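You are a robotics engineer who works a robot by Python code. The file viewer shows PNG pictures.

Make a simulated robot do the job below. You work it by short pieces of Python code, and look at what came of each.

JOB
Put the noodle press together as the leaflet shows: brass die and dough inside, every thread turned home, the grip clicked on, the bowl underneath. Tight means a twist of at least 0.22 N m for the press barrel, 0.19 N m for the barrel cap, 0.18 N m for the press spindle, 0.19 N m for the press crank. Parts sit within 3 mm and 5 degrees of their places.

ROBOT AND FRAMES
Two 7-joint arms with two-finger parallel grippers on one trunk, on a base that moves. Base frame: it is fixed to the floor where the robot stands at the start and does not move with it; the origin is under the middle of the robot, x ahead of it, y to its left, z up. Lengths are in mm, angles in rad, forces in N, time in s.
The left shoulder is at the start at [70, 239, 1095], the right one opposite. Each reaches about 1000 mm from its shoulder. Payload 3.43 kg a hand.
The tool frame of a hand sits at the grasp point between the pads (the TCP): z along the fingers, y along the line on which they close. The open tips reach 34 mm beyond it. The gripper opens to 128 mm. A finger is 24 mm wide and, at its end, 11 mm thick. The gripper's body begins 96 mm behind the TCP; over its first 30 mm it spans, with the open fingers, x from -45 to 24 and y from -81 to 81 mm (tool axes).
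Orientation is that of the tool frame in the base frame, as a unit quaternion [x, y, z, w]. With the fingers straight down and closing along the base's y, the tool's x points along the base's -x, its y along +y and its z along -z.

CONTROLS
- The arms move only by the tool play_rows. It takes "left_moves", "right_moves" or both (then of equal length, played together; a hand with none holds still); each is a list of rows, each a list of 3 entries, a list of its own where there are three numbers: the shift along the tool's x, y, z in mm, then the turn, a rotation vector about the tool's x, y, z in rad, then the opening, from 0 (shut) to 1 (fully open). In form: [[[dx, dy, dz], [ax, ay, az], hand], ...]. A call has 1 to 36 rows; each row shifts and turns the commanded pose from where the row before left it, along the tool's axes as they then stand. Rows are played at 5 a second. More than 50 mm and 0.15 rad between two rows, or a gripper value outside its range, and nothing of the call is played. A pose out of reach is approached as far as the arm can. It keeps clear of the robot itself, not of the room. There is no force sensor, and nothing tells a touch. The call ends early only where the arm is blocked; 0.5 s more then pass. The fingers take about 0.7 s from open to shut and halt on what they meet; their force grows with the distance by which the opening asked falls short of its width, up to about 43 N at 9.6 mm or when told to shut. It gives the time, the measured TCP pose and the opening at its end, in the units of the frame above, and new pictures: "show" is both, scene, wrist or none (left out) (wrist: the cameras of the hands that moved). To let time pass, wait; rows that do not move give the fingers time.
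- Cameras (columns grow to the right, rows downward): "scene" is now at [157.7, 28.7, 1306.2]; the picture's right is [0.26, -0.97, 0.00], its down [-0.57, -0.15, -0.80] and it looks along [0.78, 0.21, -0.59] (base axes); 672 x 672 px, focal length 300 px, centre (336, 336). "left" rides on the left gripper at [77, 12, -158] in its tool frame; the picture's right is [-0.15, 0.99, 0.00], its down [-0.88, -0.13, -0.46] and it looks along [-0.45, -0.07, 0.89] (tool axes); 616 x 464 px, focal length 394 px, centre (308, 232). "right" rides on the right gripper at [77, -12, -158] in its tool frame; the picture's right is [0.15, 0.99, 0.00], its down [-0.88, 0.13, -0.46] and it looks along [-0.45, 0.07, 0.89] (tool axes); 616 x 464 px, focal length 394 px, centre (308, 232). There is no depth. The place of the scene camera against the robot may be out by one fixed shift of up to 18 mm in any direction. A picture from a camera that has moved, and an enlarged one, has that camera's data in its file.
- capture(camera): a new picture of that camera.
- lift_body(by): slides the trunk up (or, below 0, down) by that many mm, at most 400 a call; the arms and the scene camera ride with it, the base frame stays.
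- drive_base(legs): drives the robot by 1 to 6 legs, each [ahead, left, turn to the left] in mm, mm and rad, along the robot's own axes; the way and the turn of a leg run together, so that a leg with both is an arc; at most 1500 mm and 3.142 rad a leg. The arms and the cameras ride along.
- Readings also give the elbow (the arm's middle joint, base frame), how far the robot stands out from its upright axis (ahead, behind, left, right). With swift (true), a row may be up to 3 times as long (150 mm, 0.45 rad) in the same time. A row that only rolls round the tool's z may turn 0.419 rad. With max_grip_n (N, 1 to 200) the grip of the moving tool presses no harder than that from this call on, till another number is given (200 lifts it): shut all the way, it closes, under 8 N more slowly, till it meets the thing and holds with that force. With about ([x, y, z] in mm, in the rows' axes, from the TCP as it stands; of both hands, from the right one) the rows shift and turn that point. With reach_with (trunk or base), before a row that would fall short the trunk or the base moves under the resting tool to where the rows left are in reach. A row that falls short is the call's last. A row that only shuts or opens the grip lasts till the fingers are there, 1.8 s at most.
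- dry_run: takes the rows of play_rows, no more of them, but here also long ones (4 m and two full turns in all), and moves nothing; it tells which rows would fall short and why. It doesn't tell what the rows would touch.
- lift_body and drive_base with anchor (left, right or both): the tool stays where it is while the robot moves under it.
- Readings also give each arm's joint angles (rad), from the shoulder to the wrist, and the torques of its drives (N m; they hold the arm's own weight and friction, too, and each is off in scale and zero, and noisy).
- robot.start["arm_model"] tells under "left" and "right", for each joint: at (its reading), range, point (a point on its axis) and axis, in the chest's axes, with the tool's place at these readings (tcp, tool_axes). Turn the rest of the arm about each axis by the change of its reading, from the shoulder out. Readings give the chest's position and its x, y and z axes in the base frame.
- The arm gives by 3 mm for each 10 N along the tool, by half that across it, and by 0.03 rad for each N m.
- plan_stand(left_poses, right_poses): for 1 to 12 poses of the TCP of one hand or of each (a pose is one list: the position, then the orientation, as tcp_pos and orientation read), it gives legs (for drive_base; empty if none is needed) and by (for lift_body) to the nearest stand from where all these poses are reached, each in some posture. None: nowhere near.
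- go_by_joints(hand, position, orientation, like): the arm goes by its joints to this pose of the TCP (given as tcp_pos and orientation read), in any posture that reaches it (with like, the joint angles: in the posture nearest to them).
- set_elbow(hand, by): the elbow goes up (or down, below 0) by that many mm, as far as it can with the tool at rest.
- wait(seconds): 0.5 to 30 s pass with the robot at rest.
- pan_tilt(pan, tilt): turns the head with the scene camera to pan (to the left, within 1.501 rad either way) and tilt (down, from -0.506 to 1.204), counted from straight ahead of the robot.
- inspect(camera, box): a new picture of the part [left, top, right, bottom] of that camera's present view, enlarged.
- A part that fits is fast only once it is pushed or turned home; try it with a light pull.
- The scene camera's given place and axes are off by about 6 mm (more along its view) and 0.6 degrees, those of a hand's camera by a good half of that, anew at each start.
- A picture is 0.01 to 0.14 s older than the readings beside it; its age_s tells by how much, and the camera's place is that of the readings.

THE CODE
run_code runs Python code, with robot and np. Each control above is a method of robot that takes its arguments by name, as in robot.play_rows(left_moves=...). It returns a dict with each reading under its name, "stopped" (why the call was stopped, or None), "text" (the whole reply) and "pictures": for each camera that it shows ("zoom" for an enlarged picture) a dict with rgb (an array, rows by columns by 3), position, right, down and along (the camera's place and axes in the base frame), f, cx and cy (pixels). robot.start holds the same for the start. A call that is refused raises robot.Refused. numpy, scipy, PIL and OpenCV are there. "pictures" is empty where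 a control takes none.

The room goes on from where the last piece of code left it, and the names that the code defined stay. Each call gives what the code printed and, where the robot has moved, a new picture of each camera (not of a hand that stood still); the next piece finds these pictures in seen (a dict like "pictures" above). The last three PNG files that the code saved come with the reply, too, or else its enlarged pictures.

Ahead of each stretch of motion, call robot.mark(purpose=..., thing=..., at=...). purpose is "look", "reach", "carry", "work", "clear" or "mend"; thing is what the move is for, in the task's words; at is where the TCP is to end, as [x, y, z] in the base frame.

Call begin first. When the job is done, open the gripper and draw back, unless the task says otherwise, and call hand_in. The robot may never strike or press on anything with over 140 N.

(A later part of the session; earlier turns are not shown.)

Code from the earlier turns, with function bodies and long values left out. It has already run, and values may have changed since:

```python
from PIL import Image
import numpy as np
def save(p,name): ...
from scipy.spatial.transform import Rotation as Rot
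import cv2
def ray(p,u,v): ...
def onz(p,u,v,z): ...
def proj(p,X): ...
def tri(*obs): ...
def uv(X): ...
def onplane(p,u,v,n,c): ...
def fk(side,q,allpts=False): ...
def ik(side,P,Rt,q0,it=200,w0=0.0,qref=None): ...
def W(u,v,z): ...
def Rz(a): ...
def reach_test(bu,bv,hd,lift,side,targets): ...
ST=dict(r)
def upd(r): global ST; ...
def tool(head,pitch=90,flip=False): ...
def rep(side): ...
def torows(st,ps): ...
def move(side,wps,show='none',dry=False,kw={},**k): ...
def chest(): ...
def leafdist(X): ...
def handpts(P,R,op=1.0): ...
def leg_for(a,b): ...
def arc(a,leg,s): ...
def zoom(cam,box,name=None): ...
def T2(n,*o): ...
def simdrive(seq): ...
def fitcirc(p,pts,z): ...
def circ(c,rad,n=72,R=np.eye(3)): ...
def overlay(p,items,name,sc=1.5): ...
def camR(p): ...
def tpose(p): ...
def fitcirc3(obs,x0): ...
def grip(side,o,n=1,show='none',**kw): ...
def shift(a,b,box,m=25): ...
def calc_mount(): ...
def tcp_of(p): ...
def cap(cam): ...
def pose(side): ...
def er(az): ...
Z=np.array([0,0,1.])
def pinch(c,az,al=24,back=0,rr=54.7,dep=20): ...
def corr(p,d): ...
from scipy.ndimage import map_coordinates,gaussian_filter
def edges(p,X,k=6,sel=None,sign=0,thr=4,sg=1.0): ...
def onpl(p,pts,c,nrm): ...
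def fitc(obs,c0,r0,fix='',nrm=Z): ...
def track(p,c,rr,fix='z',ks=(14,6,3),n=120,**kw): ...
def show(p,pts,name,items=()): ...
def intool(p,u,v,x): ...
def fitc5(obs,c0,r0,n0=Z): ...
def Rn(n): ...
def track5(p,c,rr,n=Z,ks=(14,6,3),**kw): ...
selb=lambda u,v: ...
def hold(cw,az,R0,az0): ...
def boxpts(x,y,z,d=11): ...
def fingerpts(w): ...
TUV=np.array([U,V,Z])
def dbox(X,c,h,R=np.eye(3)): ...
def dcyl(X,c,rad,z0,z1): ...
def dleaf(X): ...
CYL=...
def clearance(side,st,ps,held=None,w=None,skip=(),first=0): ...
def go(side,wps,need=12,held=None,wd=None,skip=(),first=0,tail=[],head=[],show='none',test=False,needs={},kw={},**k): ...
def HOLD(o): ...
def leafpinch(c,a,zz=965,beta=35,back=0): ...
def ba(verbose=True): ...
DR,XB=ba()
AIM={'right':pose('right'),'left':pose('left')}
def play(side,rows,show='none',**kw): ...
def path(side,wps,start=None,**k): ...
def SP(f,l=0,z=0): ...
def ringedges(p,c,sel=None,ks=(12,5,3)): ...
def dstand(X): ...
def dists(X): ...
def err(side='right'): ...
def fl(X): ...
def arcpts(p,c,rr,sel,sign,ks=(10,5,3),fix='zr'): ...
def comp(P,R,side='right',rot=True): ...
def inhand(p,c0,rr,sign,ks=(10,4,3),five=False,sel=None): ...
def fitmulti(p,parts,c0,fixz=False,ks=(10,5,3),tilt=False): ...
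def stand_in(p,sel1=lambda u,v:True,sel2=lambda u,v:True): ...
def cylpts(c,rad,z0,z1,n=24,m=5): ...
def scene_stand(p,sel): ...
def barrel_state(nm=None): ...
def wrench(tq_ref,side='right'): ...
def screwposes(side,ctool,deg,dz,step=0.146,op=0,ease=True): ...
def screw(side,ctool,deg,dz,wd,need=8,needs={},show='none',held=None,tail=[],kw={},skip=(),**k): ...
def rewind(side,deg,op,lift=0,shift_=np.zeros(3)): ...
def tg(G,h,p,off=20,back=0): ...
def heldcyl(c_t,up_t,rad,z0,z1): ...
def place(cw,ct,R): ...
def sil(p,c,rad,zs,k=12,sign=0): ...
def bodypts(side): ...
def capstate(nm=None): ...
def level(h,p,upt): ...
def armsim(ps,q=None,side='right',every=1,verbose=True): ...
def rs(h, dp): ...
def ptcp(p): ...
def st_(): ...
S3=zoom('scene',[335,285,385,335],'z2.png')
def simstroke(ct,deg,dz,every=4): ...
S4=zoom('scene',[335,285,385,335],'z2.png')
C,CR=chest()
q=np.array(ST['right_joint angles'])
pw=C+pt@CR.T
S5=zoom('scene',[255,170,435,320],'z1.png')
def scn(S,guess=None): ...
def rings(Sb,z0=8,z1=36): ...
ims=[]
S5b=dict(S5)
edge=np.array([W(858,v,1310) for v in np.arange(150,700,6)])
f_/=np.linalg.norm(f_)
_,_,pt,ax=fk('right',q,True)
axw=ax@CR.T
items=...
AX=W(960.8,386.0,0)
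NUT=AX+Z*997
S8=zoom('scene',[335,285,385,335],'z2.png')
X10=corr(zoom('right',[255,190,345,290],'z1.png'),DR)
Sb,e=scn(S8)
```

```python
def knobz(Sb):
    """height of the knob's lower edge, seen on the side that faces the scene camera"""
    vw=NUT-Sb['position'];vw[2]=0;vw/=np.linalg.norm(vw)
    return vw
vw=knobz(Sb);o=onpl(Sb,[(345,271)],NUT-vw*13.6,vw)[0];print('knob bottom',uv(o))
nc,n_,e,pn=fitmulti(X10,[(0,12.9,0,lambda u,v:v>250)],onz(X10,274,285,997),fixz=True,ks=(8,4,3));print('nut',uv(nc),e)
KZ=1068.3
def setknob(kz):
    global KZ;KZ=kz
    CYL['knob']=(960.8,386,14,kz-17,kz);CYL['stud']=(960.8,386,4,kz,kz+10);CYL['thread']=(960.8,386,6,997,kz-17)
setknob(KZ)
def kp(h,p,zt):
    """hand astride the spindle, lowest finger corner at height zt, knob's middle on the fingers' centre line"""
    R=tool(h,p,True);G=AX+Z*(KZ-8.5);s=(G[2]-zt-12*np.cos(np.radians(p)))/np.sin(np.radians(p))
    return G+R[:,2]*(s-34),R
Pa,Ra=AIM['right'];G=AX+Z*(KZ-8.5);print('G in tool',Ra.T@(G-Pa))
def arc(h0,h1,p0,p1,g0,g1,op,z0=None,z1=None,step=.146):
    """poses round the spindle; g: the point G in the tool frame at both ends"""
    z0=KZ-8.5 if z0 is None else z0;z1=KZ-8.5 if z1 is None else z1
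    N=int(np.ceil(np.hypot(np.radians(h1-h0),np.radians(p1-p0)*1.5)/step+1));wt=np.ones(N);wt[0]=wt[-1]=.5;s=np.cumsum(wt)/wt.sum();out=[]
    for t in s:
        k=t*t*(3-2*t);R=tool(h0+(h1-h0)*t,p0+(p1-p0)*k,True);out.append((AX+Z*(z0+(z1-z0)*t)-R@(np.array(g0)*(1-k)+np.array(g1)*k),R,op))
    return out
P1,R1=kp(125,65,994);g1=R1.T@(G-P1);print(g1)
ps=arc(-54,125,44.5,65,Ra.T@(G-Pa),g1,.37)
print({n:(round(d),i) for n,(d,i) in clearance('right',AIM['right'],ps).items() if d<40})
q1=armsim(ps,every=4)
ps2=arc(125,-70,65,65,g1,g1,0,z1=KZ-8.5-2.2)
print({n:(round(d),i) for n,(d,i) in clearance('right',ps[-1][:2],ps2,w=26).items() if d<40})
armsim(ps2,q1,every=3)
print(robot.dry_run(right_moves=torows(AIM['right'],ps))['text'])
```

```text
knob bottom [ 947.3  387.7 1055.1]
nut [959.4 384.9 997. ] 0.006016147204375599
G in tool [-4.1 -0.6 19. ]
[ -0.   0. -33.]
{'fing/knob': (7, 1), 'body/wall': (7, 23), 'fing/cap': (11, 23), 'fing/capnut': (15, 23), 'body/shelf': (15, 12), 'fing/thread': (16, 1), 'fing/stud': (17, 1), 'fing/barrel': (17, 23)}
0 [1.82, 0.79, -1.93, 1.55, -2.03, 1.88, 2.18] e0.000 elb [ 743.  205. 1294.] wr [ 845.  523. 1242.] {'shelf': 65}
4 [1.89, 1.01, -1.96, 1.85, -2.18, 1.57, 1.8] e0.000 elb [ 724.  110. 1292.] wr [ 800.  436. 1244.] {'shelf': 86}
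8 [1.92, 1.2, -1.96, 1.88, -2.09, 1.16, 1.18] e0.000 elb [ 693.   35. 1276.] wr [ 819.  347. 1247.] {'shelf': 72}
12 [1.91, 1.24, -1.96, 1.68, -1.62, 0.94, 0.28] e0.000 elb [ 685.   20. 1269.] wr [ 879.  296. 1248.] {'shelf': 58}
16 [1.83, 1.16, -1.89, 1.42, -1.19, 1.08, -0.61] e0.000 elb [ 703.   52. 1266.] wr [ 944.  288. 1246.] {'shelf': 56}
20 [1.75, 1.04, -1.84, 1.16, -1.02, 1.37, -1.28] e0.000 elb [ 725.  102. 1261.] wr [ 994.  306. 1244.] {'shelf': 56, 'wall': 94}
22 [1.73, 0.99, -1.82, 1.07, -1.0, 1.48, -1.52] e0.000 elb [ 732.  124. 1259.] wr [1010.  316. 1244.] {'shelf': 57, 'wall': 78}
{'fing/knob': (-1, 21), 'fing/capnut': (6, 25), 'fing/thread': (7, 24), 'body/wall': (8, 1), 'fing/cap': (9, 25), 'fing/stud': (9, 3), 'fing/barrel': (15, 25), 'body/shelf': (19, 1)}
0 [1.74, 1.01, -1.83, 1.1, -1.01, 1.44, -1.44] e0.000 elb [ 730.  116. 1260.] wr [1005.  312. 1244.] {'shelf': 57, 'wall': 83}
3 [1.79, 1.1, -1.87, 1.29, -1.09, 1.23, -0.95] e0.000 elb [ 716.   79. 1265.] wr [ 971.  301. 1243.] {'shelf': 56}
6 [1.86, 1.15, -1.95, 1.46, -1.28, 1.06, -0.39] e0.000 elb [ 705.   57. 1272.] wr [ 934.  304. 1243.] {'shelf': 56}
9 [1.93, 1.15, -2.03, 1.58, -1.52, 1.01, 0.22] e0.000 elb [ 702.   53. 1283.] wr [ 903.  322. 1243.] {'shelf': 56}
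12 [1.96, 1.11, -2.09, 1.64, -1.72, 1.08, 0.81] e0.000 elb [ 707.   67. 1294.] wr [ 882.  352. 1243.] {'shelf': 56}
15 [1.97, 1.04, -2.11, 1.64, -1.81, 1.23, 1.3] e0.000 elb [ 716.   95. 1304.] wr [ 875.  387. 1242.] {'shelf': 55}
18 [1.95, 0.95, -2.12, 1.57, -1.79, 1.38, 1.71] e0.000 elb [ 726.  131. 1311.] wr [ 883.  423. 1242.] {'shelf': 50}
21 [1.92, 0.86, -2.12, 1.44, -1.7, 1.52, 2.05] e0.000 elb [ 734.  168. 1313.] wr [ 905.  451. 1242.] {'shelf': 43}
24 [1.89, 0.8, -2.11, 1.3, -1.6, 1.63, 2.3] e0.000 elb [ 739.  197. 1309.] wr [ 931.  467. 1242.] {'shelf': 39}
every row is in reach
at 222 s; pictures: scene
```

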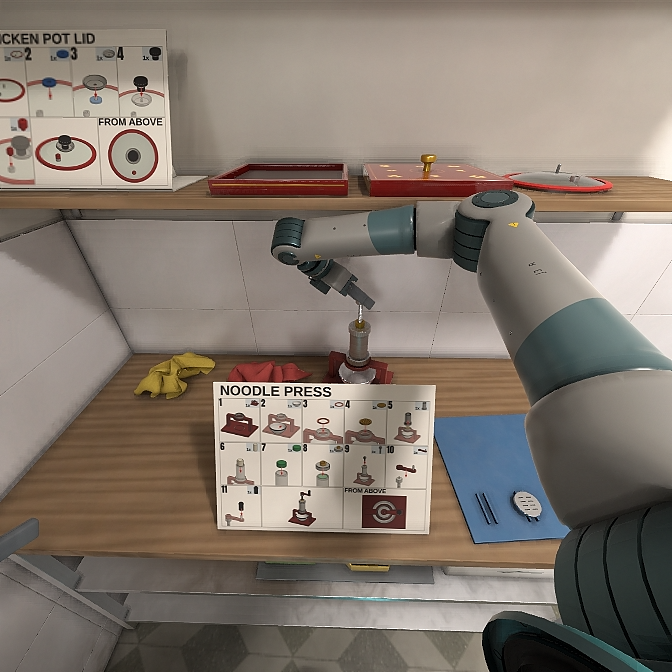

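```python
def armgap(q,side='right',CC=None):
    C,CR=CC or chest();_,_,pt,ax=fk(side,q,True);pw=C+pt@CR.T;aw=ax@CR.T
    s=np.linspace(0,300,21);seg=pw[5]-np.outer(s,aw[4]);rad=np.interp(s,[0,100,160,229,235,300],[34,38,41,44,50,50])
    wh=pw[5]+np.outer([-22,22],aw[5]);el=pw[3]+np.outer([-25,25],aw[3]);ua=np.linspace(pw[1],pw[3],8)
    X=np.vstack([seg,wh,el,ua]);rr=np.r_[rad,36,36,62,62,np.full(8,65)]
    D=dists(X@TUV.T);return {n:float((d-rr).min()) for n,d in D.items()},pw
def swivel(q,dz,side='right'):
    q=np.array(q,float);C,CR=chest();P,R=fk(side,q);z0=(C+CR@fk(side,q,True)[2][3])[2]
    for k in range(400):
        p,_,pts,axs=fk(side,q,True);z=(C+CR@pts[3])[2]
        if abs(z-z0-dz)<1.5: break
        J=np.vstack([np.cross(axs,p-pts).T/300,axs.T]);n=np.linalg.svd(J)[2][-1];zz=(C+CR@fk(side,q+n*.005,True)[2][3])[2]
        q=ik(side,P,R,q+n*.005*np.sign((zz-z)*(z0+dz-z)))[0]
    return q
def armsim(ps,q=None,side='right',every=1,verbose=True):
    q=np.array(q if q is not None else ST[side+'_joint angles']);C,CR=chest();mn={}
    for i,(P,R,*_) in enumerate(ps):
        q,e,pt=ik(side,CR.T@(P-C),CR.T@R,q);D,pw=armgap(q)
        for n,d in D.items(): mn[n]=min(mn.get(n,1e9),d)
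        if verbose and (i%every==0 or i==len(ps)-1): print(i,np.round(q,2).tolist(),'e%.3f'%e,'elb',uv(pw[3]).round(),'wr',uv(pw[5]).round(),{n:round(d) for n,d in D.items() if d<60})
    armsim.mn=mn;return q
print('now',{n:round(d) for n,d in armgap(ST['right_joint angles'])[0].items() if d<80})
print('hover',{n:round(d) for n,d in armgap([1.597,1.248,-1.532,1.248,-0.845,1.248,-1.15])[0].items() if d<80})
setknob(1070);G=AX+Z*(KZ-8.5)
P1,R1=kp(120,65,993);g1=R1.T@(G-P1);print(g1)
ps=arc(-54,120,44.5,65,Ra.T@(G-Pa),g1,.37)
q1=armsim(ps[:9],every=2);q1=swivel(q1,-110);q1=armsim(ps[9:],q1,every=3)
ps2=arc(120,-80,65,65,g1,g1,0,z1=KZ-8.5-2.2);q2=armsim(ps2,q1,every=3)
ps3=arc(-80,120,65,65,g1,g1,0);q3=armsim(ps3,q2,every=8);armsim(ps2,q3,every=8)
```

```text
now {'shelf': 15}
hover {'shelf': 6, 'wall': 62}
[ -0.  -0. -36.]
0 [1.82, 0.79, -1.93, 1.55, -2.02, 1.88, 2.18] e0.000 elb [ 743.  205. 1294.] wr [ 845.  523. 1242.] {'shelf': 16}
2 [1.86, 0.89, -1.95, 1.73, -2.12, 1.75, 2.02] e0.000 elb [ 736.  160. 1296.] wr [ 815.  484. 1242.] {'shelf': 22}
4 [1.88, 1.0, -1.96, 1.84, -2.18, 1.58, 1.82] e0.000 elb [ 724.  113. 1293.] wr [ 801.  439. 1244.] {'shelf': 28}
6 [1.9, 1.11, -1.96, 1.89, -2.19, 1.38, 1.55] e0.000 elb [ 709.   70. 1285.] wr [ 803.  393. 1246.] {'shelf': 25}
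8 [1.91, 1.19, -1.96, 1.87, -2.1, 1.18, 1.22] e0.000 elb [ 695.   39. 1277.] wr [ 819.  352. 1247.] {'shelf': 17}
0 [1.17, 1.19, -0.99, 1.84, -2.15, 1.38, 0.86] e0.000 elb [ 693.   36. 1171.] wr [ 831.  335. 1247.] {'shelf': 16}
3 [1.18, 1.21, -0.99, 1.7, -1.84, 1.24, 0.3] e0.000 elb [ 689.   28. 1175.] wr [ 876.  301. 1247.] {'shelf': 22}
6 [1.2, 1.16, -0.99, 1.51, -1.6, 1.31, -0.28] e0.000 elb [ 699.   47. 1173.] wr [ 923.  290. 1246.] {'shelf': 24}
9 [1.25, 1.08, -0.99, 1.32, -1.47, 1.49, -0.78] e0.000 elb [ 714.   80. 1171.] wr [ 964.  296. 1244.] {'shelf': 22}
12 [1.3, 0.99, -1.01, 1.14, -1.43, 1.68, -1.24] e0.000 elb [ 728.  118. 1173.] wr [ 998.  310. 1243.] {'shelf': 21, 'wall': 39}
13 [1.31, 0.97, -1.02, 1.11, -1.42, 1.71, -1.32] e0.000 elb [ 730.  125. 1174.] wr [1003.  313. 1243.] {'shelf': 21, 'wall': 35}
0 [1.3, 0.99, -1.01, 1.14, -1.43, 1.67, -1.23] e0.000 elb [ 728.  118. 1173.] wr [ 998.  310. 1243.] {'shelf': 22, 'wall': 40}
3 [1.25, 1.08, -1.0, 1.33, -1.49, 1.48, -0.74] e0.000 elb [ 715.   82. 1171.] wr [ 962.  301. 1242.] {'shelf': 24}
6 [1.23, 1.13, -1.03, 1.49, -1.65, 1.37, -0.21] e0.000 elb [ 706.   61. 1173.] wr [ 926.  309. 1242.] {'shelf': 29}
9 [1.24, 1.13, -1.06, 1.6, -1.85, 1.37, 0.34] e0.000 elb [ 706.   60. 1174.] wr [ 897.  331. 1242.] {'shelf': 28}
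12 [1.26, 1.09, -1.08, 1.65, -2.03, 1.5, 0.84] e0.000 elb [ 713.   77. 1172.] wr [ 879.  363. 1242.] {'shelf': 24}
15 [1.28, 1.02, -1.1, 1.62, -2.14, 1.69, 1.27] e0.000 elb [ 724.  107. 1169.] wr [ 877.  399. 1241.] {'shelf': 23}
18 [1.3, 0.93, -1.1, 1.52, -2.2, 1.88, 1.65] e0.000 elb [ 734.  144. 1165.] wr [ 891.  433. 1241.] {'shelf': 23}
21 [1.46, 0.88, -1.33, 1.38, -2.06, 1.93, 2.06] e0.000 elb [ 743.  172. 1200.] wr [ 917.  459. 1241.] {'shelf': 24}
24 [1.53, 0.82, -1.45, 1.22, -1.93, 1.97, 2.36] e0.000 elb [ 747.  197. 1217.] wr [ 946.  469. 1241.] {'shelf': 26}
0 [1.53, 0.83, -1.45, 1.26, -1.94, 1.96, 2.31] e0.000 elb [ 747.  192. 1218.] wr [ 940.  468. 1243.] {'shelf': 23}
8 [1.55, 1.06, -1.49, 1.62, -2.01, 1.54, 1.35] e0.000 elb [ 725.   98. 1222.] wr [ 877.  399. 1243.] {'shelf': 21}
16 [1.51, 1.18, -1.44, 1.53, -1.59, 1.21, -0.01] e0.000 elb [ 705.   51. 1218.] wr [ 915.  315. 1243.] {'shelf': 30}
24 [1.5, 1.01, -1.38, 1.11, -1.24, 1.58, -1.35] e0.000 elb [ 730.  115. 1213.] wr [1003.  313. 1243.] {'shelf': 21, 'wall': 35}
0 [1.49, 1.03, -1.38, 1.14, -1.24, 1.54, -1.27] e0.000 elb [ 728.  108. 1213.] wr [ 998.  310. 1243.] {'shelf': 21, 'wall': 40}
8 [1.53, 1.18, -1.47, 1.57, -1.66, 1.2, 0.18] e0.000 elb [ 705.   51. 1221.] wr [ 905.  322. 1242.] {'shelf': 29}
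16 [1.57, 1.03, -1.53, 1.59, -2.01, 1.58, 1.5] e0.000 elb [ 729.  109. 1227.] wr [ 880.  411. 1241.] {'shelf': 22}
24 [1.55, 0.82, -1.49, 1.22, -1.91, 1.95, 2.37] e0.000 elb [ 747.  196. 1222.] wr [ 946.  469. 1241.] {'shelf': 26}
at 222 s; pictures: none, as the robot has not moved
```

```python
def runps(ps,need=8,needs={},wd=None,skip=(),tail=[],head=[],show='none',arm=12,kw={},held=None,quiet=False):
    st=AIM['right'];cl=clearance('right',st,ps,held,wd,skip);armsim(ps,verbose=False)
    if not quiet: print(len(ps),'rows; clearance',{n:(round(d),i) for n,(d,i) in cl.items() if d<20},'arm',{n:round(d) for n,d in armsim.mn.items() if d<40})
    bad=[n for n,(d,i) in cl.items() if d<needs.get(n,need)]+['arm/'+n for n,d in armsim.mn.items() if d<arm]
    rows=head+torows(st,ps)+tail;tx=robot.dry_run(right_moves=rows[:36])['text']
    if 'every row is in reach' not in tx: print(tx);bad.append('reach')
    if bad: print('NOT PLAYED',bad);return None
    r=play('right',rows,show,**kw);P,R=pose('right')
    print('   at',uv(P),'err',uv(P-AIM['right'][0]),'rot err',np.round(uv(Rot.from_matrix(R@AIM['right'][1].T).as_rotvec()),4).tolist(),'w',ST['right_width'],'elbow z',ST['right_elbow'][2],'q',ST['right_joint angles'],'tq',ST['right_joint torques'],'t',ST['time_s'])
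    return None if r['stopped'] else r
P1,R1=kp(118,65,993);g1=R1.T@(G-P1)
ps=arc(-54,118,44.5,65,Ra.T@(G-Pa),g1,.37)
robot.mark(purpose='reach',thing='press spindle',at=ps[-1][0].tolist())
r=runps(ps[:7],need=6)
if r:
    r=upd(robot.set_elbow(hand='right',by=-90));print(r['stopped'],r['right_elbow'],uv(err()))
    r=runps(ps[7:],need=6)
    X11=corr(zoom('right',[235,250,365,350],'z1.png'),DR);S9=zoom('scene',[335,285,385,335],'z2.png')
```

```text
7 rows; clearance {'fing/knob': (7, 1), 'fing/thread': (15, 1), 'fing/stud': (17, 1)} arm {'shelf': 17}
   at [ 958.2  382.5 1065.6] err [-0.6 -3.1 -1.6] rot err [-0.0035, -0.0069, -0.0015] w 46.6 elbow z 1288.2 q [1.932, 1.127, -1.99, 1.916, -2.187, 1.358, 1.534] tq [16.89, -5.48, 9.91, -1.13, -0.89, -0.05, 0.11] t 224.5
None [685.8, 189.2, 1207.9] [ 1.1 -3.  -0. ]
15 rows; clearance {'fing/knob': (9, 1), 'fing/cap': (10, 15), 'body/wall': (12, 15), 'fing/capnut': (15, 15), 'body/shelf': (16, 5), 'fing/barrel': (17, 15), 'fing/thread': (17, 1), 'fing/stud': (19, 1)} arm {'shelf': 16, 'wall': 37}
   at [ 953.8  398.9 1026.1] err [ 0.2 -0.5 -2.8] rot err [-0.0029, -0.0025, -0.0035] w 46.6 elbow z 1203.1 q [1.419, 1.031, -1.251, 1.155, -1.304, 1.588, -1.283] tq [22.56, 3.76, 9.43, 1.43, 0.31, -0.24, 0.06] t 229.9
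at 230 s; pictures: scene, right, z1.png, z2.png
```

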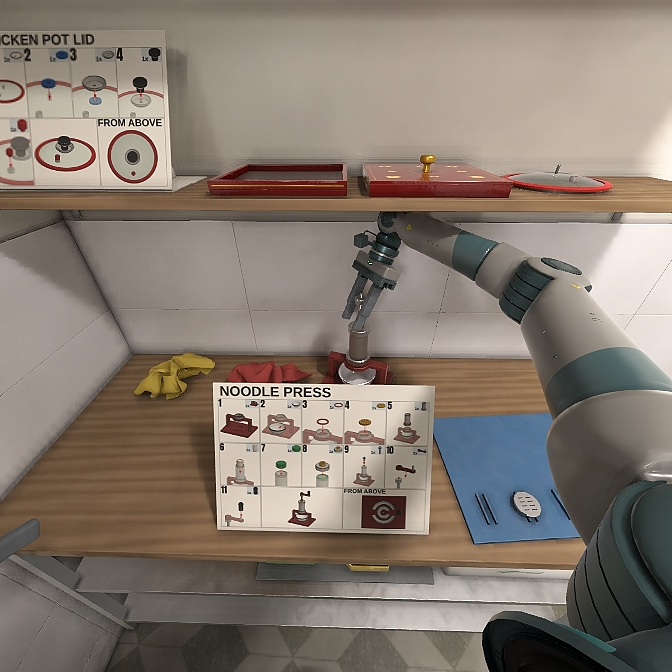

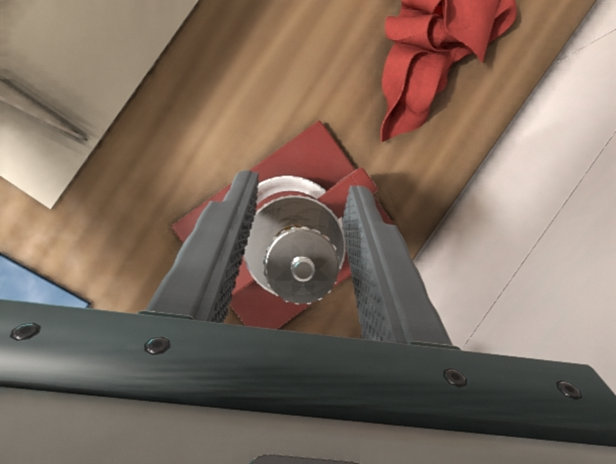

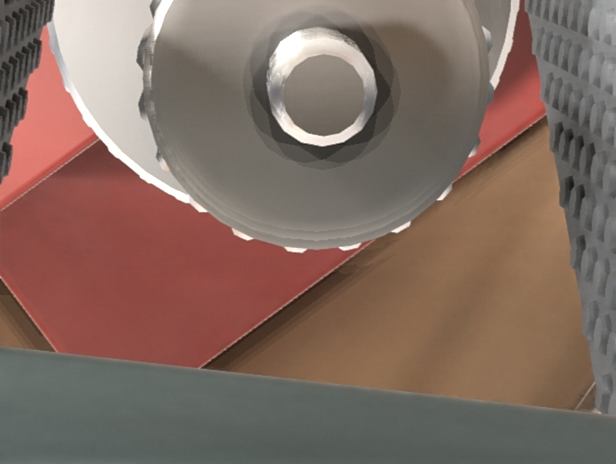

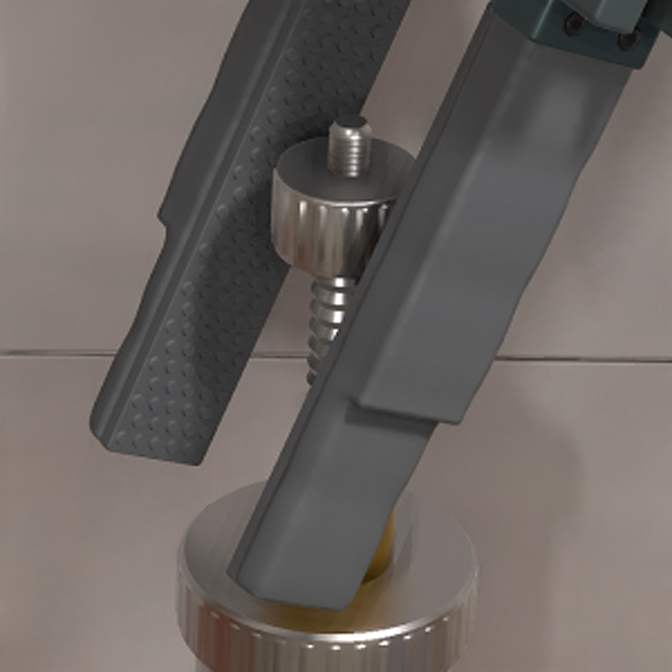

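```python
def knobfit(name=None):
    Xr=zoom('right',[245,210,365,330]);P,R=tcp_of(Xr);X=corr(Xr,DR)
    c,n_,e,pe=fitmulti(X,[(0,13.1,0,None)],AX+Z*KZ,fixz=True,ks=(20,8,4))
    cs,n_,e2,p2=fitmulti(X,[(10,3.0,0,None)],c,fixz=True,ks=(10,4))
    c3,r3,e3,_=track(X,c,13.1,fix='z',ks=(4,3))
    print('knob',uv(c),'by stud',uv(cs),'R %.2f'%r3,'in tool',R.T@(c-Z*8.5-P),round(e,2),round(e2,2))
    if name: show(X,np.vstack([pe,p2]),name,[circ(c,13.1)])
    return c,X
c,X12=knobfit('z1.png')
Sb,e=scn(S9);overlay(Sb,[circ(NUT,13),circ(AX+Z*KZ,13.4),circ(AX+Z*(KZ-17),13.4),circ(AX+Z*(KZ+10),3)],'z2.png')
```

```text
knob [ 959.7  387.4 1070. ] by stud [ 959.6  387.5 1070. ] R 13.24 in tool [  3.1  -0.1 -37.5] 0.15 0.07
at 230 s; pictures: z1.png, z2.png
```

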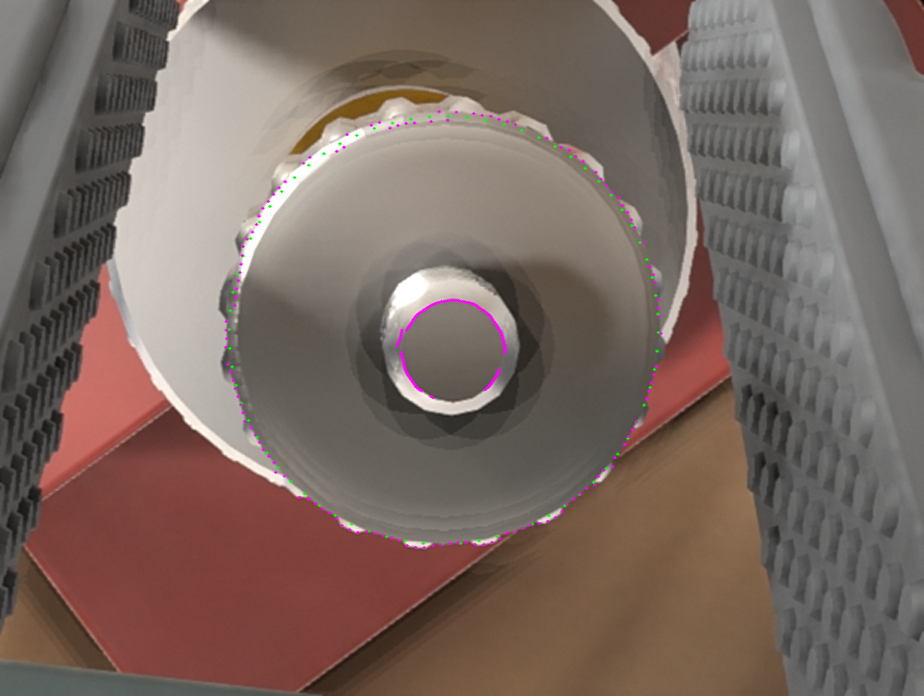

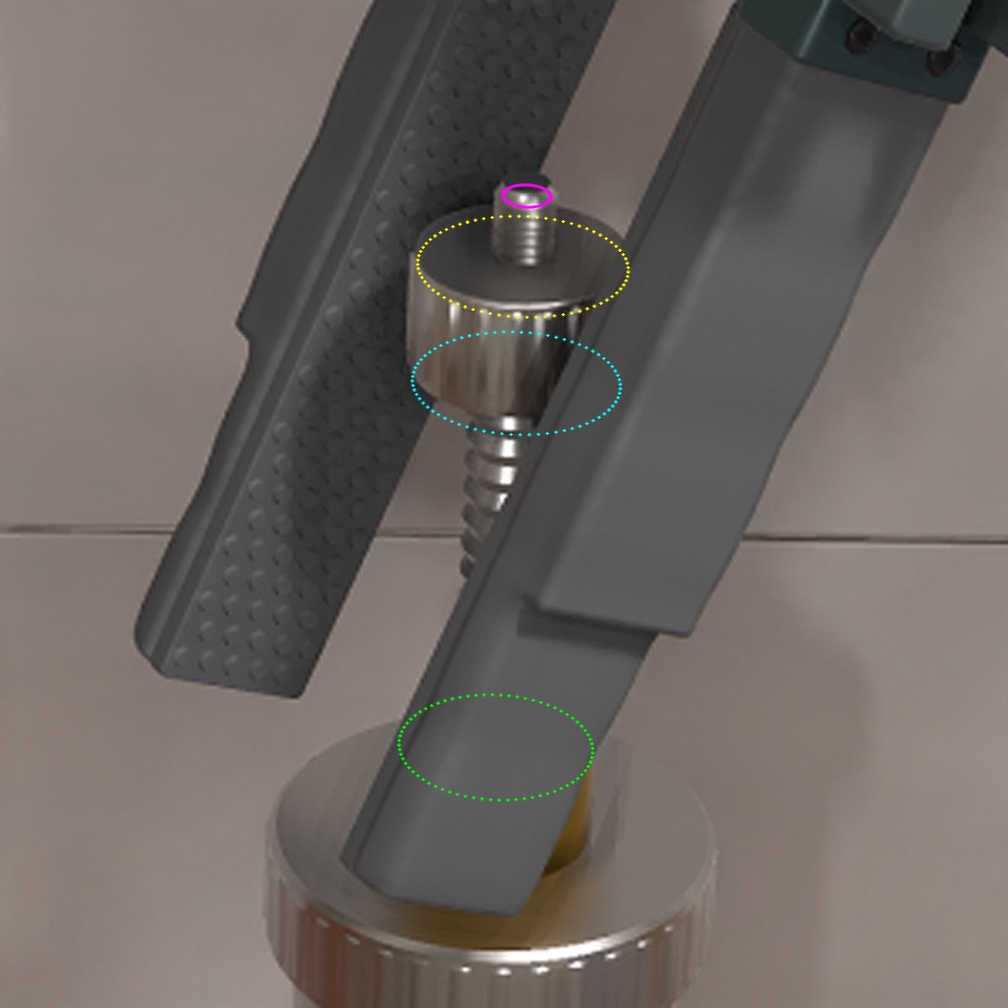

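```python
def cur(h):
    Pa,Ra=AIM['right'];return Pa,Ra
HA,HB=118,-74;PIT=65
def stroke(g,zg,h0=HA,h1=HB,dz=3,grip=26,p=PIT):
    ps=arc(h0,h1,p,p,g,g,0,z0=zg,z1=zg-dz)
    robot.mark(purpose='work',thing='press spindle',at=ps[-1][0].tolist())
    return runps(ps,wd=26,skip=('knob',),need=4,needs={'body/wall':10,'body/shelf':10},head=[HOLD(0)],kw=dict(max_grip_n=grip))
ZG=KZ-8.5
r=stroke(g1,ZG)
X13=corr(zoom('right',[245,210,365,330],'z1.png'),DR);S10=zoom('scene',[335,285,385,335],'z2.png')
```

```text
24 rows; clearance {'fing/thread': (7, 8), 'fing/cap': (7, 24), 'fing/capnut': (7, 23), 'fing/stud': (9, 3), 'body/wall': (13, 1), 'fing/barrel': (13, 24)} arm {'shelf': 22}
   at [ 965.   371.5 1024.1] err [-0.   0.1 -1.8] rot err [-0.006, -0.0042, -0.0023] w 26.1 elbow z 1240.2 q [1.616, 0.852, -1.62, 1.3, -1.857, 1.874, 2.335] tq [26.27, 3.11, 8.29, -2.12, -1.46, 0.96, 0.14] t 236.0
at 236 s; pictures: scene, right, z1.png, z2.png
```

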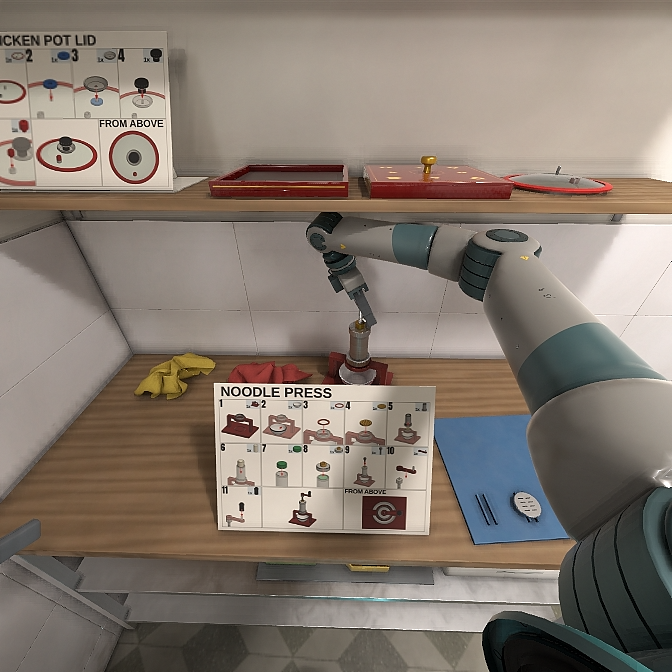

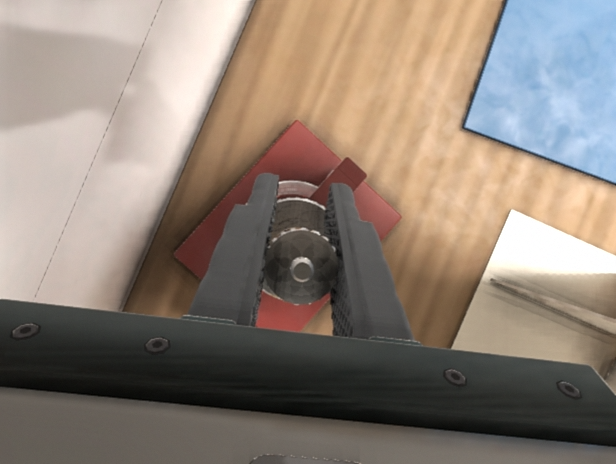

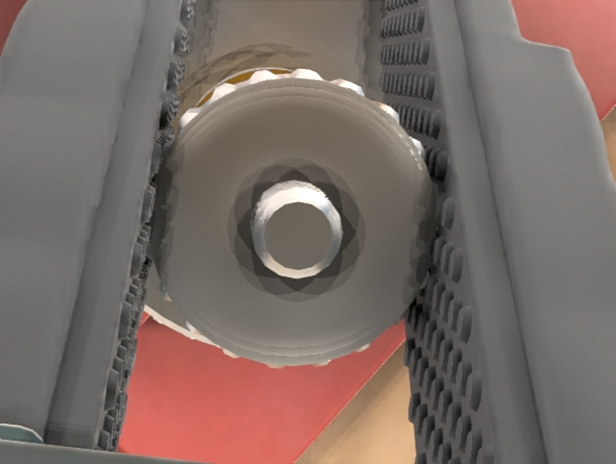

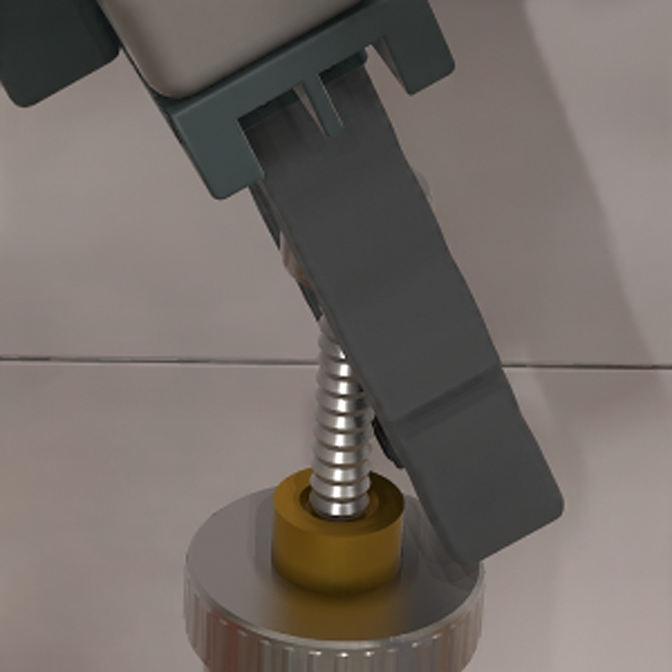

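```python
TURN=151+192
def cycle(grip=26,h0=HA,h1=HB,hfrom=HB):
    global g1,ZG
    Pa,Ra=AIM['right'];G=AX+Z*(KZ-8.5);g0=Ra.T@(G-Pa)
    P1,R1=kp(h0,PIT,993.5);g1=R1.T@(G-P1)
    ps=arc(hfrom,h0,PIT,PIT,g0,g1,.34)
    robot.mark(purpose='reach',thing='press spindle',at=ps[-1][0].tolist())
    r=runps(ps,need=5,needs={'body/wall':10,'body/shelf':10},wd=43.5,head=[HOLD(.34)],kw=dict(max_grip_n=200))
    if not r: return None
    c,Xa=knobfit();P,R=pose('right')
    if abs((R.T@(c-P))[1])>2: print('off centre');return None
    r=stroke(g1,KZ-8.5,h0,h1,grip=grip)
    c2,Xb=knobfit();S=zoom('scene',[335,285,385,335]);Sb,e=scn(S);print('rings',rings(Sb,6,26),proj(Sb,NUT))
    Image.fromarray(np.hstack([Xa['rgb'][:,110:490],Xb['rgb'][:,110:490],S['rgb'][200:664,170:520]])).save('z1.png')
    return r
Sb,e=scn(S10);print('rings',rings(Sb,6,26),rings(scn(S8)[0],6,26))
setknob(1070-2.1);r=cycle()
```

```text
rings [(np.float64(3.66), -0.04), (np.float64(4.56), 0.18)] [(np.float64(3.72), 1.63), (np.float64(3.97), 1.93)]
24 rows; clearance {'fing/cap': (7, 1), 'fing/knob': (8, 18), 'body/wall': (11, 24), 'fing/capnut': (13, 23), 'fing/barrel': (13, 1), 'fing/thread': (16, 14), 'fing/stud': (18, 21), 'body/shelf': (20, 24)} arm {'shelf': 21, 'wall': 37}
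   at [ 953.2  397.3 1026.7] err [-1.  -1.  -2.7] rot err [-0.0032, 0.001, -0.0038] w 43.1 elbow z 1224.6 q [1.555, 1.042, -1.492, 1.15, -1.187, 1.513, -1.312] tq [22.02, -0.5, 9.1, -0.44, 0.32, -0.08, 0.1] t 241.7
knob [ 959.2  386.2 1067.9] by stud [ 959.3  386.1 1067.9] R 13.05 in tool [  2.4   0.  -35. ] 0.15 0.09
24 rows; clearance {'fing/capnut': (6, 23), 'fing/thread': (7, 4), 'fing/cap': (8, 24), 'fing/stud': (9, 4), 'body/wall': (12, 1), 'fing/barrel': (14, 24), 'body/shelf': (20, 1)} arm {'shelf': 21}
   at [ 962.8  372.6 1024.2] err [-1.9  0.1 -2.2] rot err [-0.0033, -0.0055, 0.0009] w 25.9 elbow z 1243.6 q [1.623, 0.852, -1.63, 1.302, -1.852, 1.869, 2.335] tq [22.9, 0.4, 8.37, -1.95, -0.43, 0.66, 0.18] t 247.8
knob [ 959.7  384.6 1067.9] by stud [ 959.3  384.8 1067.9] R 13.04 in tool [  3.9  -0.5 -37.2] 0.11 0.13
rings [(np.float64(3.73), 1.53), (np.float64(4.28), -1.84)] [338.1 494.1]
at 248 s; pictures: scene, z1.png
```

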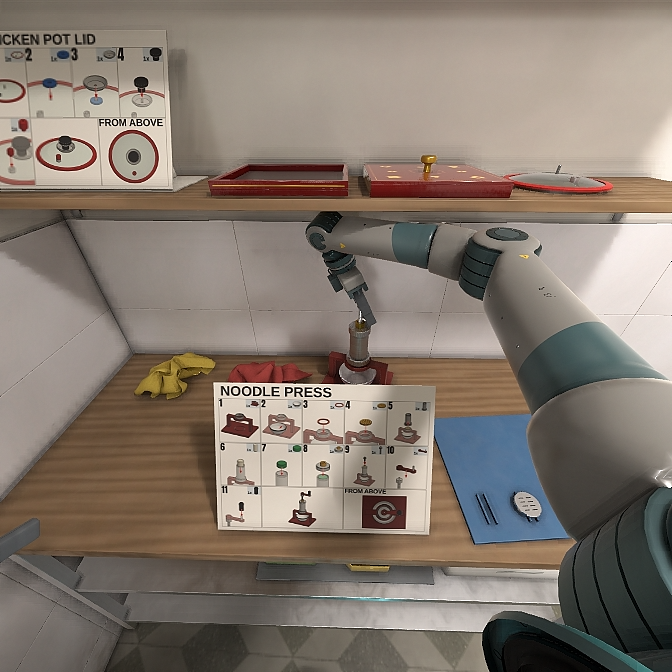

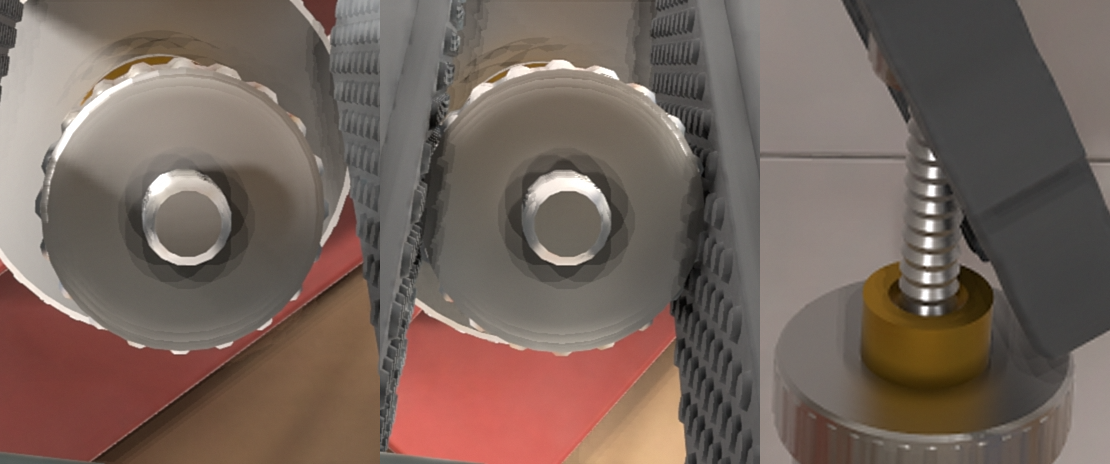

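```python
TURN+=192;setknob(KZ-2.13);r=cycle()
```

```text
24 rows; clearance {'fing/cap': (8, 1), 'fing/knob': (8, 6), 'body/wall': (11, 24), 'fing/capnut': (13, 23), 'fing/barrel': (14, 1), 'fing/thread': (16, 2), 'fing/stud': (18, 8), 'body/shelf': (20, 24)} arm {'shelf': 21, 'wall': 37}
   at [ 955.7  397.7 1026.5] err [ 1.   0.2 -2.9] rot err [0.0014, -0.0044, 0.0011] w 43.2 elbow z 1224.2 q [1.56, 1.044, -1.503, 1.147, -1.178, 1.506, -1.326] tq [21.65, -0.65, 9.2, -0.42, 0.46, 0.06, 0.04] t 253.6
knob [ 960.5  386.6 1065.8] by stud [ 960.2  386.9 1065.8] R 13.01 in tool [  2.1  -0.9 -33. ] 0.12 0.1
24 rows; clearance {'fing/capnut': (6, 23), 'fing/thread': (7, 4), 'fing/cap': (8, 24), 'fing/stud': (9, 1), 'body/wall': (12, 1), 'fing/barrel': (14, 24), 'body/shelf': (20, 1)} arm {'shelf': 21}
   at [ 964.2  372.8 1024.5] err [-0.2 -0.7 -1.9] rot err [-0.0035, -0.008, -0.0024] w 26.1 elbow z 1247.4 q [1.644, 0.848, -1.662, 1.3, -1.833, 1.859, 2.342] tq [24.76, 0.38, 9.57, -2.7, -1.37, 0.52, 0.18] t 259.7
knob [ 961.   384.4 1065.8] by stud [ 960.5  384.5 1065.8] R 13.13 in tool [  3.2  -0.3 -34.7] 0.07 0.1
rings [(np.float64(3.74), -0.42), (np.float64(4.46), 0.2)] [336.8 483. ]
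at 260 s; pictures: scene, z1.png
```

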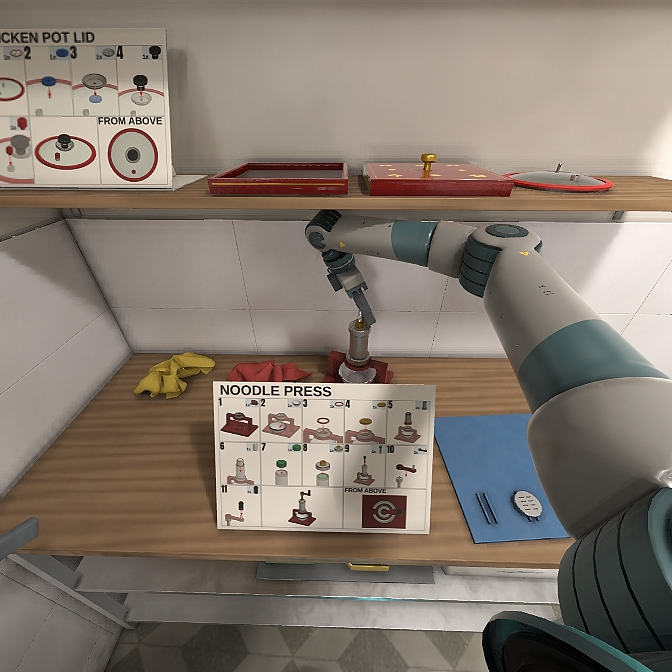

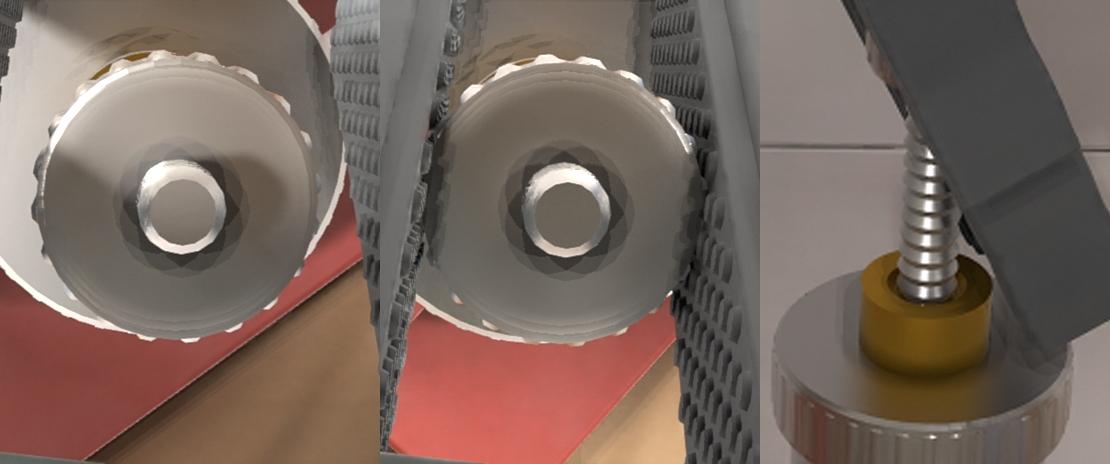

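```python
TURN+=192;setknob(KZ-2.13);r=cycle();print(TURN+192,KZ-2.13)
```

```text
24 rows; clearance {'fing/cap': (8, 1), 'fing/knob': (8, 1), 'body/wall': (10, 24), 'fing/capnut': (12, 20), 'fing/barrel': (14, 1), 'fing/thread': (16, 19), 'fing/stud': (18, 1), 'body/shelf': (20, 24)} arm {'shelf': 21, 'wall': 36}
   at [ 956.1  396.4 1025. ] err [ 0.9 -0.2 -4.4] rot err [0.0042, 0.0014, -0.0004] w 43.3 elbow z 1228.4 q [1.571, 1.042, -1.524, 1.14, -1.164, 1.503, -1.33] tq [21.56, 0.46, 9.22, -0.74, 0.26, -0.05, 0.15] t 265.6
knob [ 960.1  386.5 1063.6] by stud [ 959.9  386.5 1063.6] R 13.23 in tool [  3.3  -1.1 -31.8] 0.11 0.11
24 rows; clearance {'fing/capnut': (5, 23), 'fing/thread': (7, 2), 'fing/cap': (8, 24), 'fing/stud': (9, 6), 'body/wall': (11, 1), 'fing/barrel': (14, 24), 'body/shelf': (20, 1)} arm {'shelf': 20}
   at [ 963.4  374.1 1024.1] err [-0.7 -0.3 -2.3] rot err [-0.0045, -0.0009, -0.0062] w 26.0 elbow z 1244.7 q [1.658, 0.84, -1.684, 1.288, -1.815, 1.854, 2.339] tq [23.85, 0.1, 9.51, -2.72, -1.4, 0.06, 0.14] t 271.7
knob [ 960.7  384.6 1063.6] by stud [ 960.8  384.7 1063.6] R 13.20 in tool [  3.5  -0.3 -32.7] 0.11 0.07
rings [(np.float64(3.0), 0.8), (np.float64(4.49), -1.41)] [336.  476.7]
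919 1061.5099999999998
at 272 s; pictures: scene, z1.png
```

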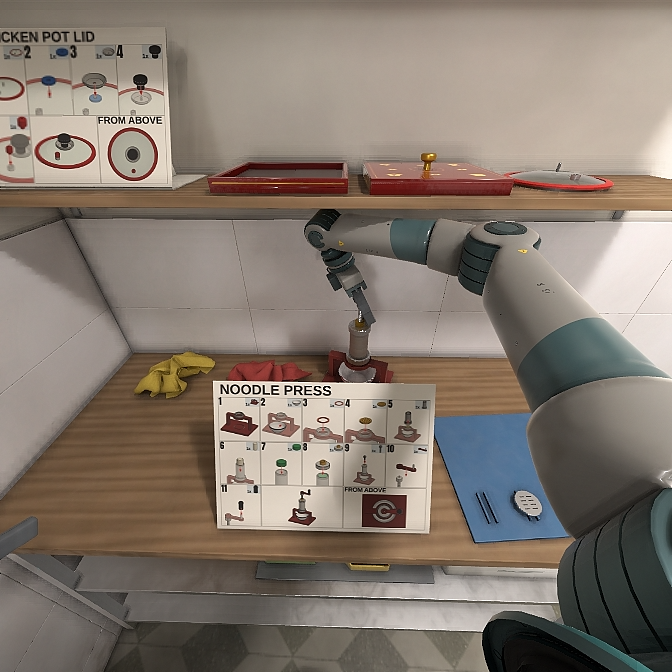

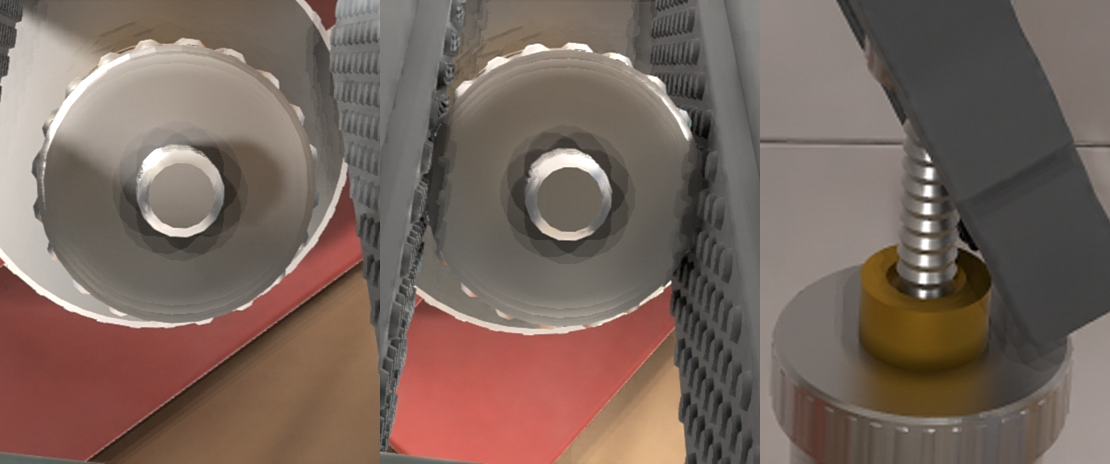

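```python
TURN+=192;setknob(KZ-2.13);HA=115;r=cycle(h0=HA,h1=-75);print(TURN+190,KZ-2.1)
```

```text
24 rows; clearance {'fing/cap': (8, 1), 'fing/knob': (8, 23), 'fing/capnut': (12, 18), 'body/wall': (12, 24), 'fing/barrel': (14, 1), 'fing/thread': (16, 17), 'fing/stud': (18, 23), 'body/shelf': (20, 24)} arm {'shelf': 21, 'wall': 40}
   at [ 955.5  397.7 1024.7] err [-0.6  1.7 -4.6] rot err [0.0031, -0.0025, -0.0024] w 42.7 elbow z 1228.9 q [1.578, 1.059, -1.538, 1.173, -1.169, 1.466, -1.267] tq [20.29, -0.16, 9.43, -0.53, 0.33, -0.06, 0.08] t 277.6
knob [ 959.8  387.2 1061.5] by stud [ 959.6  387.2 1061.5] R 13.23 in tool [  1.8  -0.4 -30.4] 0.12 0.1
24 rows; clearance {'fing/capnut': (4, 24), 'fing/thread': (7, 12), 'fing/cap': (8, 24), 'fing/stud': (9, 1), 'body/wall': (13, 1), 'fing/barrel': (14, 24), 'body/shelf': (20, 1)} arm {'shelf': 19}
   at [ 962.3  374.2 1021.9] err [-1.4 -1.1 -4.5] rot err [-0.0053, -0.0004, -0.0073] w 25.8 elbow z 1246.2 q [1.649, 0.838, -1.684, 1.281, -1.812, 1.854, 2.358] tq [20.81, -1.98, 7.77, -1.53, 0.34, -0.02, 0.19] t 283.7
knob [ 959.7  384.9 1061.5] by stud [ 959.6  385.1 1061.5] R 13.19 in tool [  3.3  -0.2 -32.8] 0.11 0.12
rings [(np.float64(3.86), -0.67), (np.float64(4.99), -0.81)] [332.6 492.7]
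1109 1059.4099999999999
at 284 s; pictures: scene, z1.png
```

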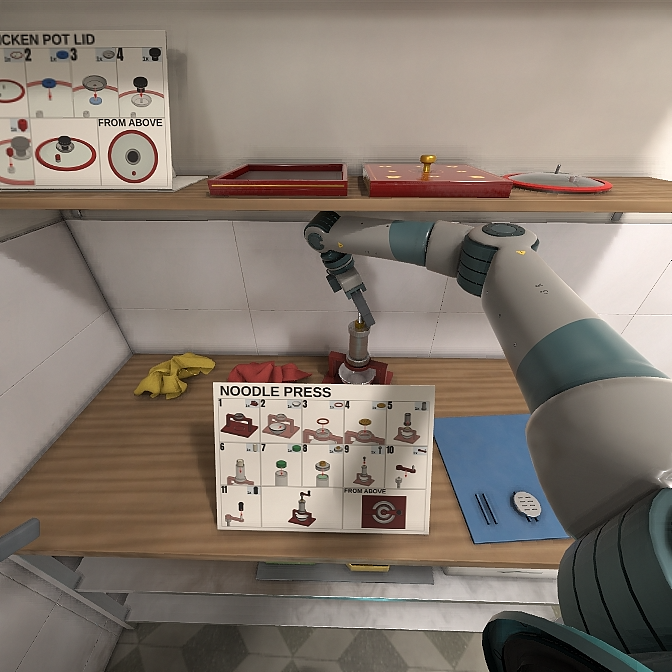

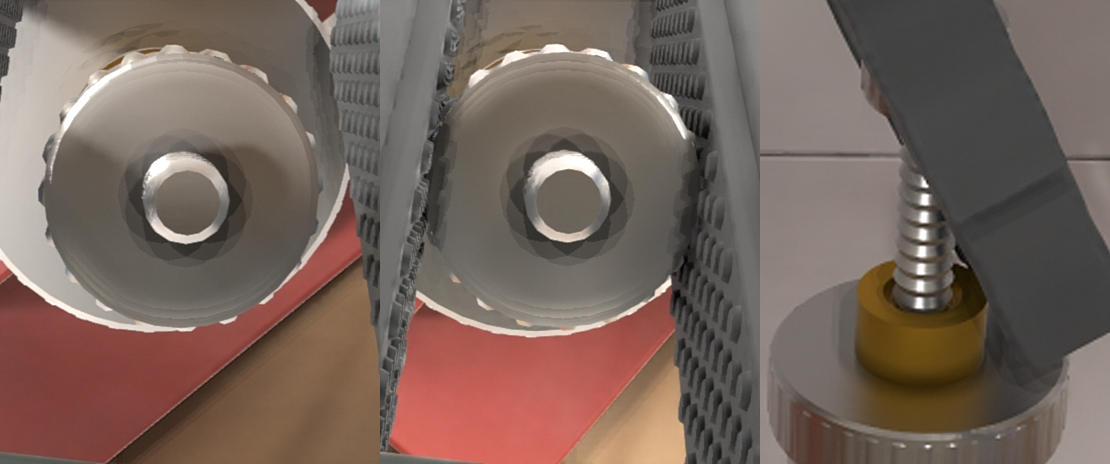

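```python
def cycle(hfrom,h0,h1,pfrom,p,grip=26,zt=996,dz=2.6):
    global g1
    Pa,Ra=AIM['right'];G=AX+Z*(KZ-8.5);g0=Ra.T@(G-Pa)
    P1,R1=kp(h0,p,zt);g1=R1.T@(G-P1)
    ps=arc(hfrom,h0,pfrom,p,g0,g1,.34)
    robot.mark(purpose='reach',thing='press spindle',at=ps[-1][0].tolist())
    r=runps(ps,need=5,needs={'body/wall':10,'body/shelf':10},wd=43.5,head=[HOLD(.34)],kw=dict(max_grip_n=200))
    if not r: return None
    c,Xa=knobfit();P,R=pose('right')
    if abs((R.T@(c-P))[1])>2: print('off centre');return None
    r=stroke(g1,KZ-8.5,h0,h1,grip=grip,p=p,dz=dz)
    c2,Xb=knobfit();S=zoom('scene',[335,285,385,335]);Sb,e=scn(S);print('rings',rings(Sb,6,26),proj(Sb,NUT))
    Image.fromarray(np.hstack([Xa['rgb'][:,110:490],Xb['rgb'][:,110:490],S['rgb'][200:664,170:520]])).save('z1.png')
    return r
TURN=1109;setknob(1059.4);r=cycle(-75,114,-72,65,63.5)
```

```text
24 rows; clearance {'fing/cap': (8, 1), 'fing/knob': (8, 8), 'body/wall': (11, 24), 'fing/capnut': (11, 2), 'fing/barrel': (14, 1), 'fing/thread': (16, 4), 'fing/stud': (18, 8)} arm {'shelf': 20, 'wall': 39}
   at [ 955.5  396.5 1026.4] err [-1.4  1.8 -5.4] rot err [-0.0013, -0.002, -0.0028] w 42.8 elbow z 1229.4 q [1.574, 1.066, -1.536, 1.164, -1.147, 1.457, -1.269] tq [21.15, -0.16, 10.17, -0.88, 0.22, 0.06, -0.03] t 289.5
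knob [ 960.7  386.6 1059.4] by stud [ 960.2  386.2 1059.4] R 13.12 in tool [  0.9   0.8 -26.9] 0.13 0.11
24 rows; clearance {'fing/capnut': (5, 24), 'fing/thread': (7, 6), 'fing/stud': (9, 22), 'fing/cap': (10, 24), 'body/wall': (12, 1), 'fing/barrel': (16, 24)} arm {'shelf': 20}
   at [ 963.   375.4 1023.2] err [-0.7 -1.5 -6. ] rot err [-0.0042, -0.0014, -0.0034] w 26.2 elbow z 1251.7 q [1.672, 0.836, -1.714, 1.309, -1.824, 1.85, 2.327] tq [24.51, -1.95, 9.4, -1.04, -0.68, 0.25, 0.31] t 295.6
knob [ 960.5  384.7 1059.4] by stud [ 959.9  384.4 1059.4] R 13.06 in tool [  3.9  -0.4 -29.1] 0.1 0.09
rings [(np.float64(3.68), 0.46), (np.float64(4.57), 1.91)] [333.7 474.6]
at 296 s; pictures: scene, right, z1.png
```

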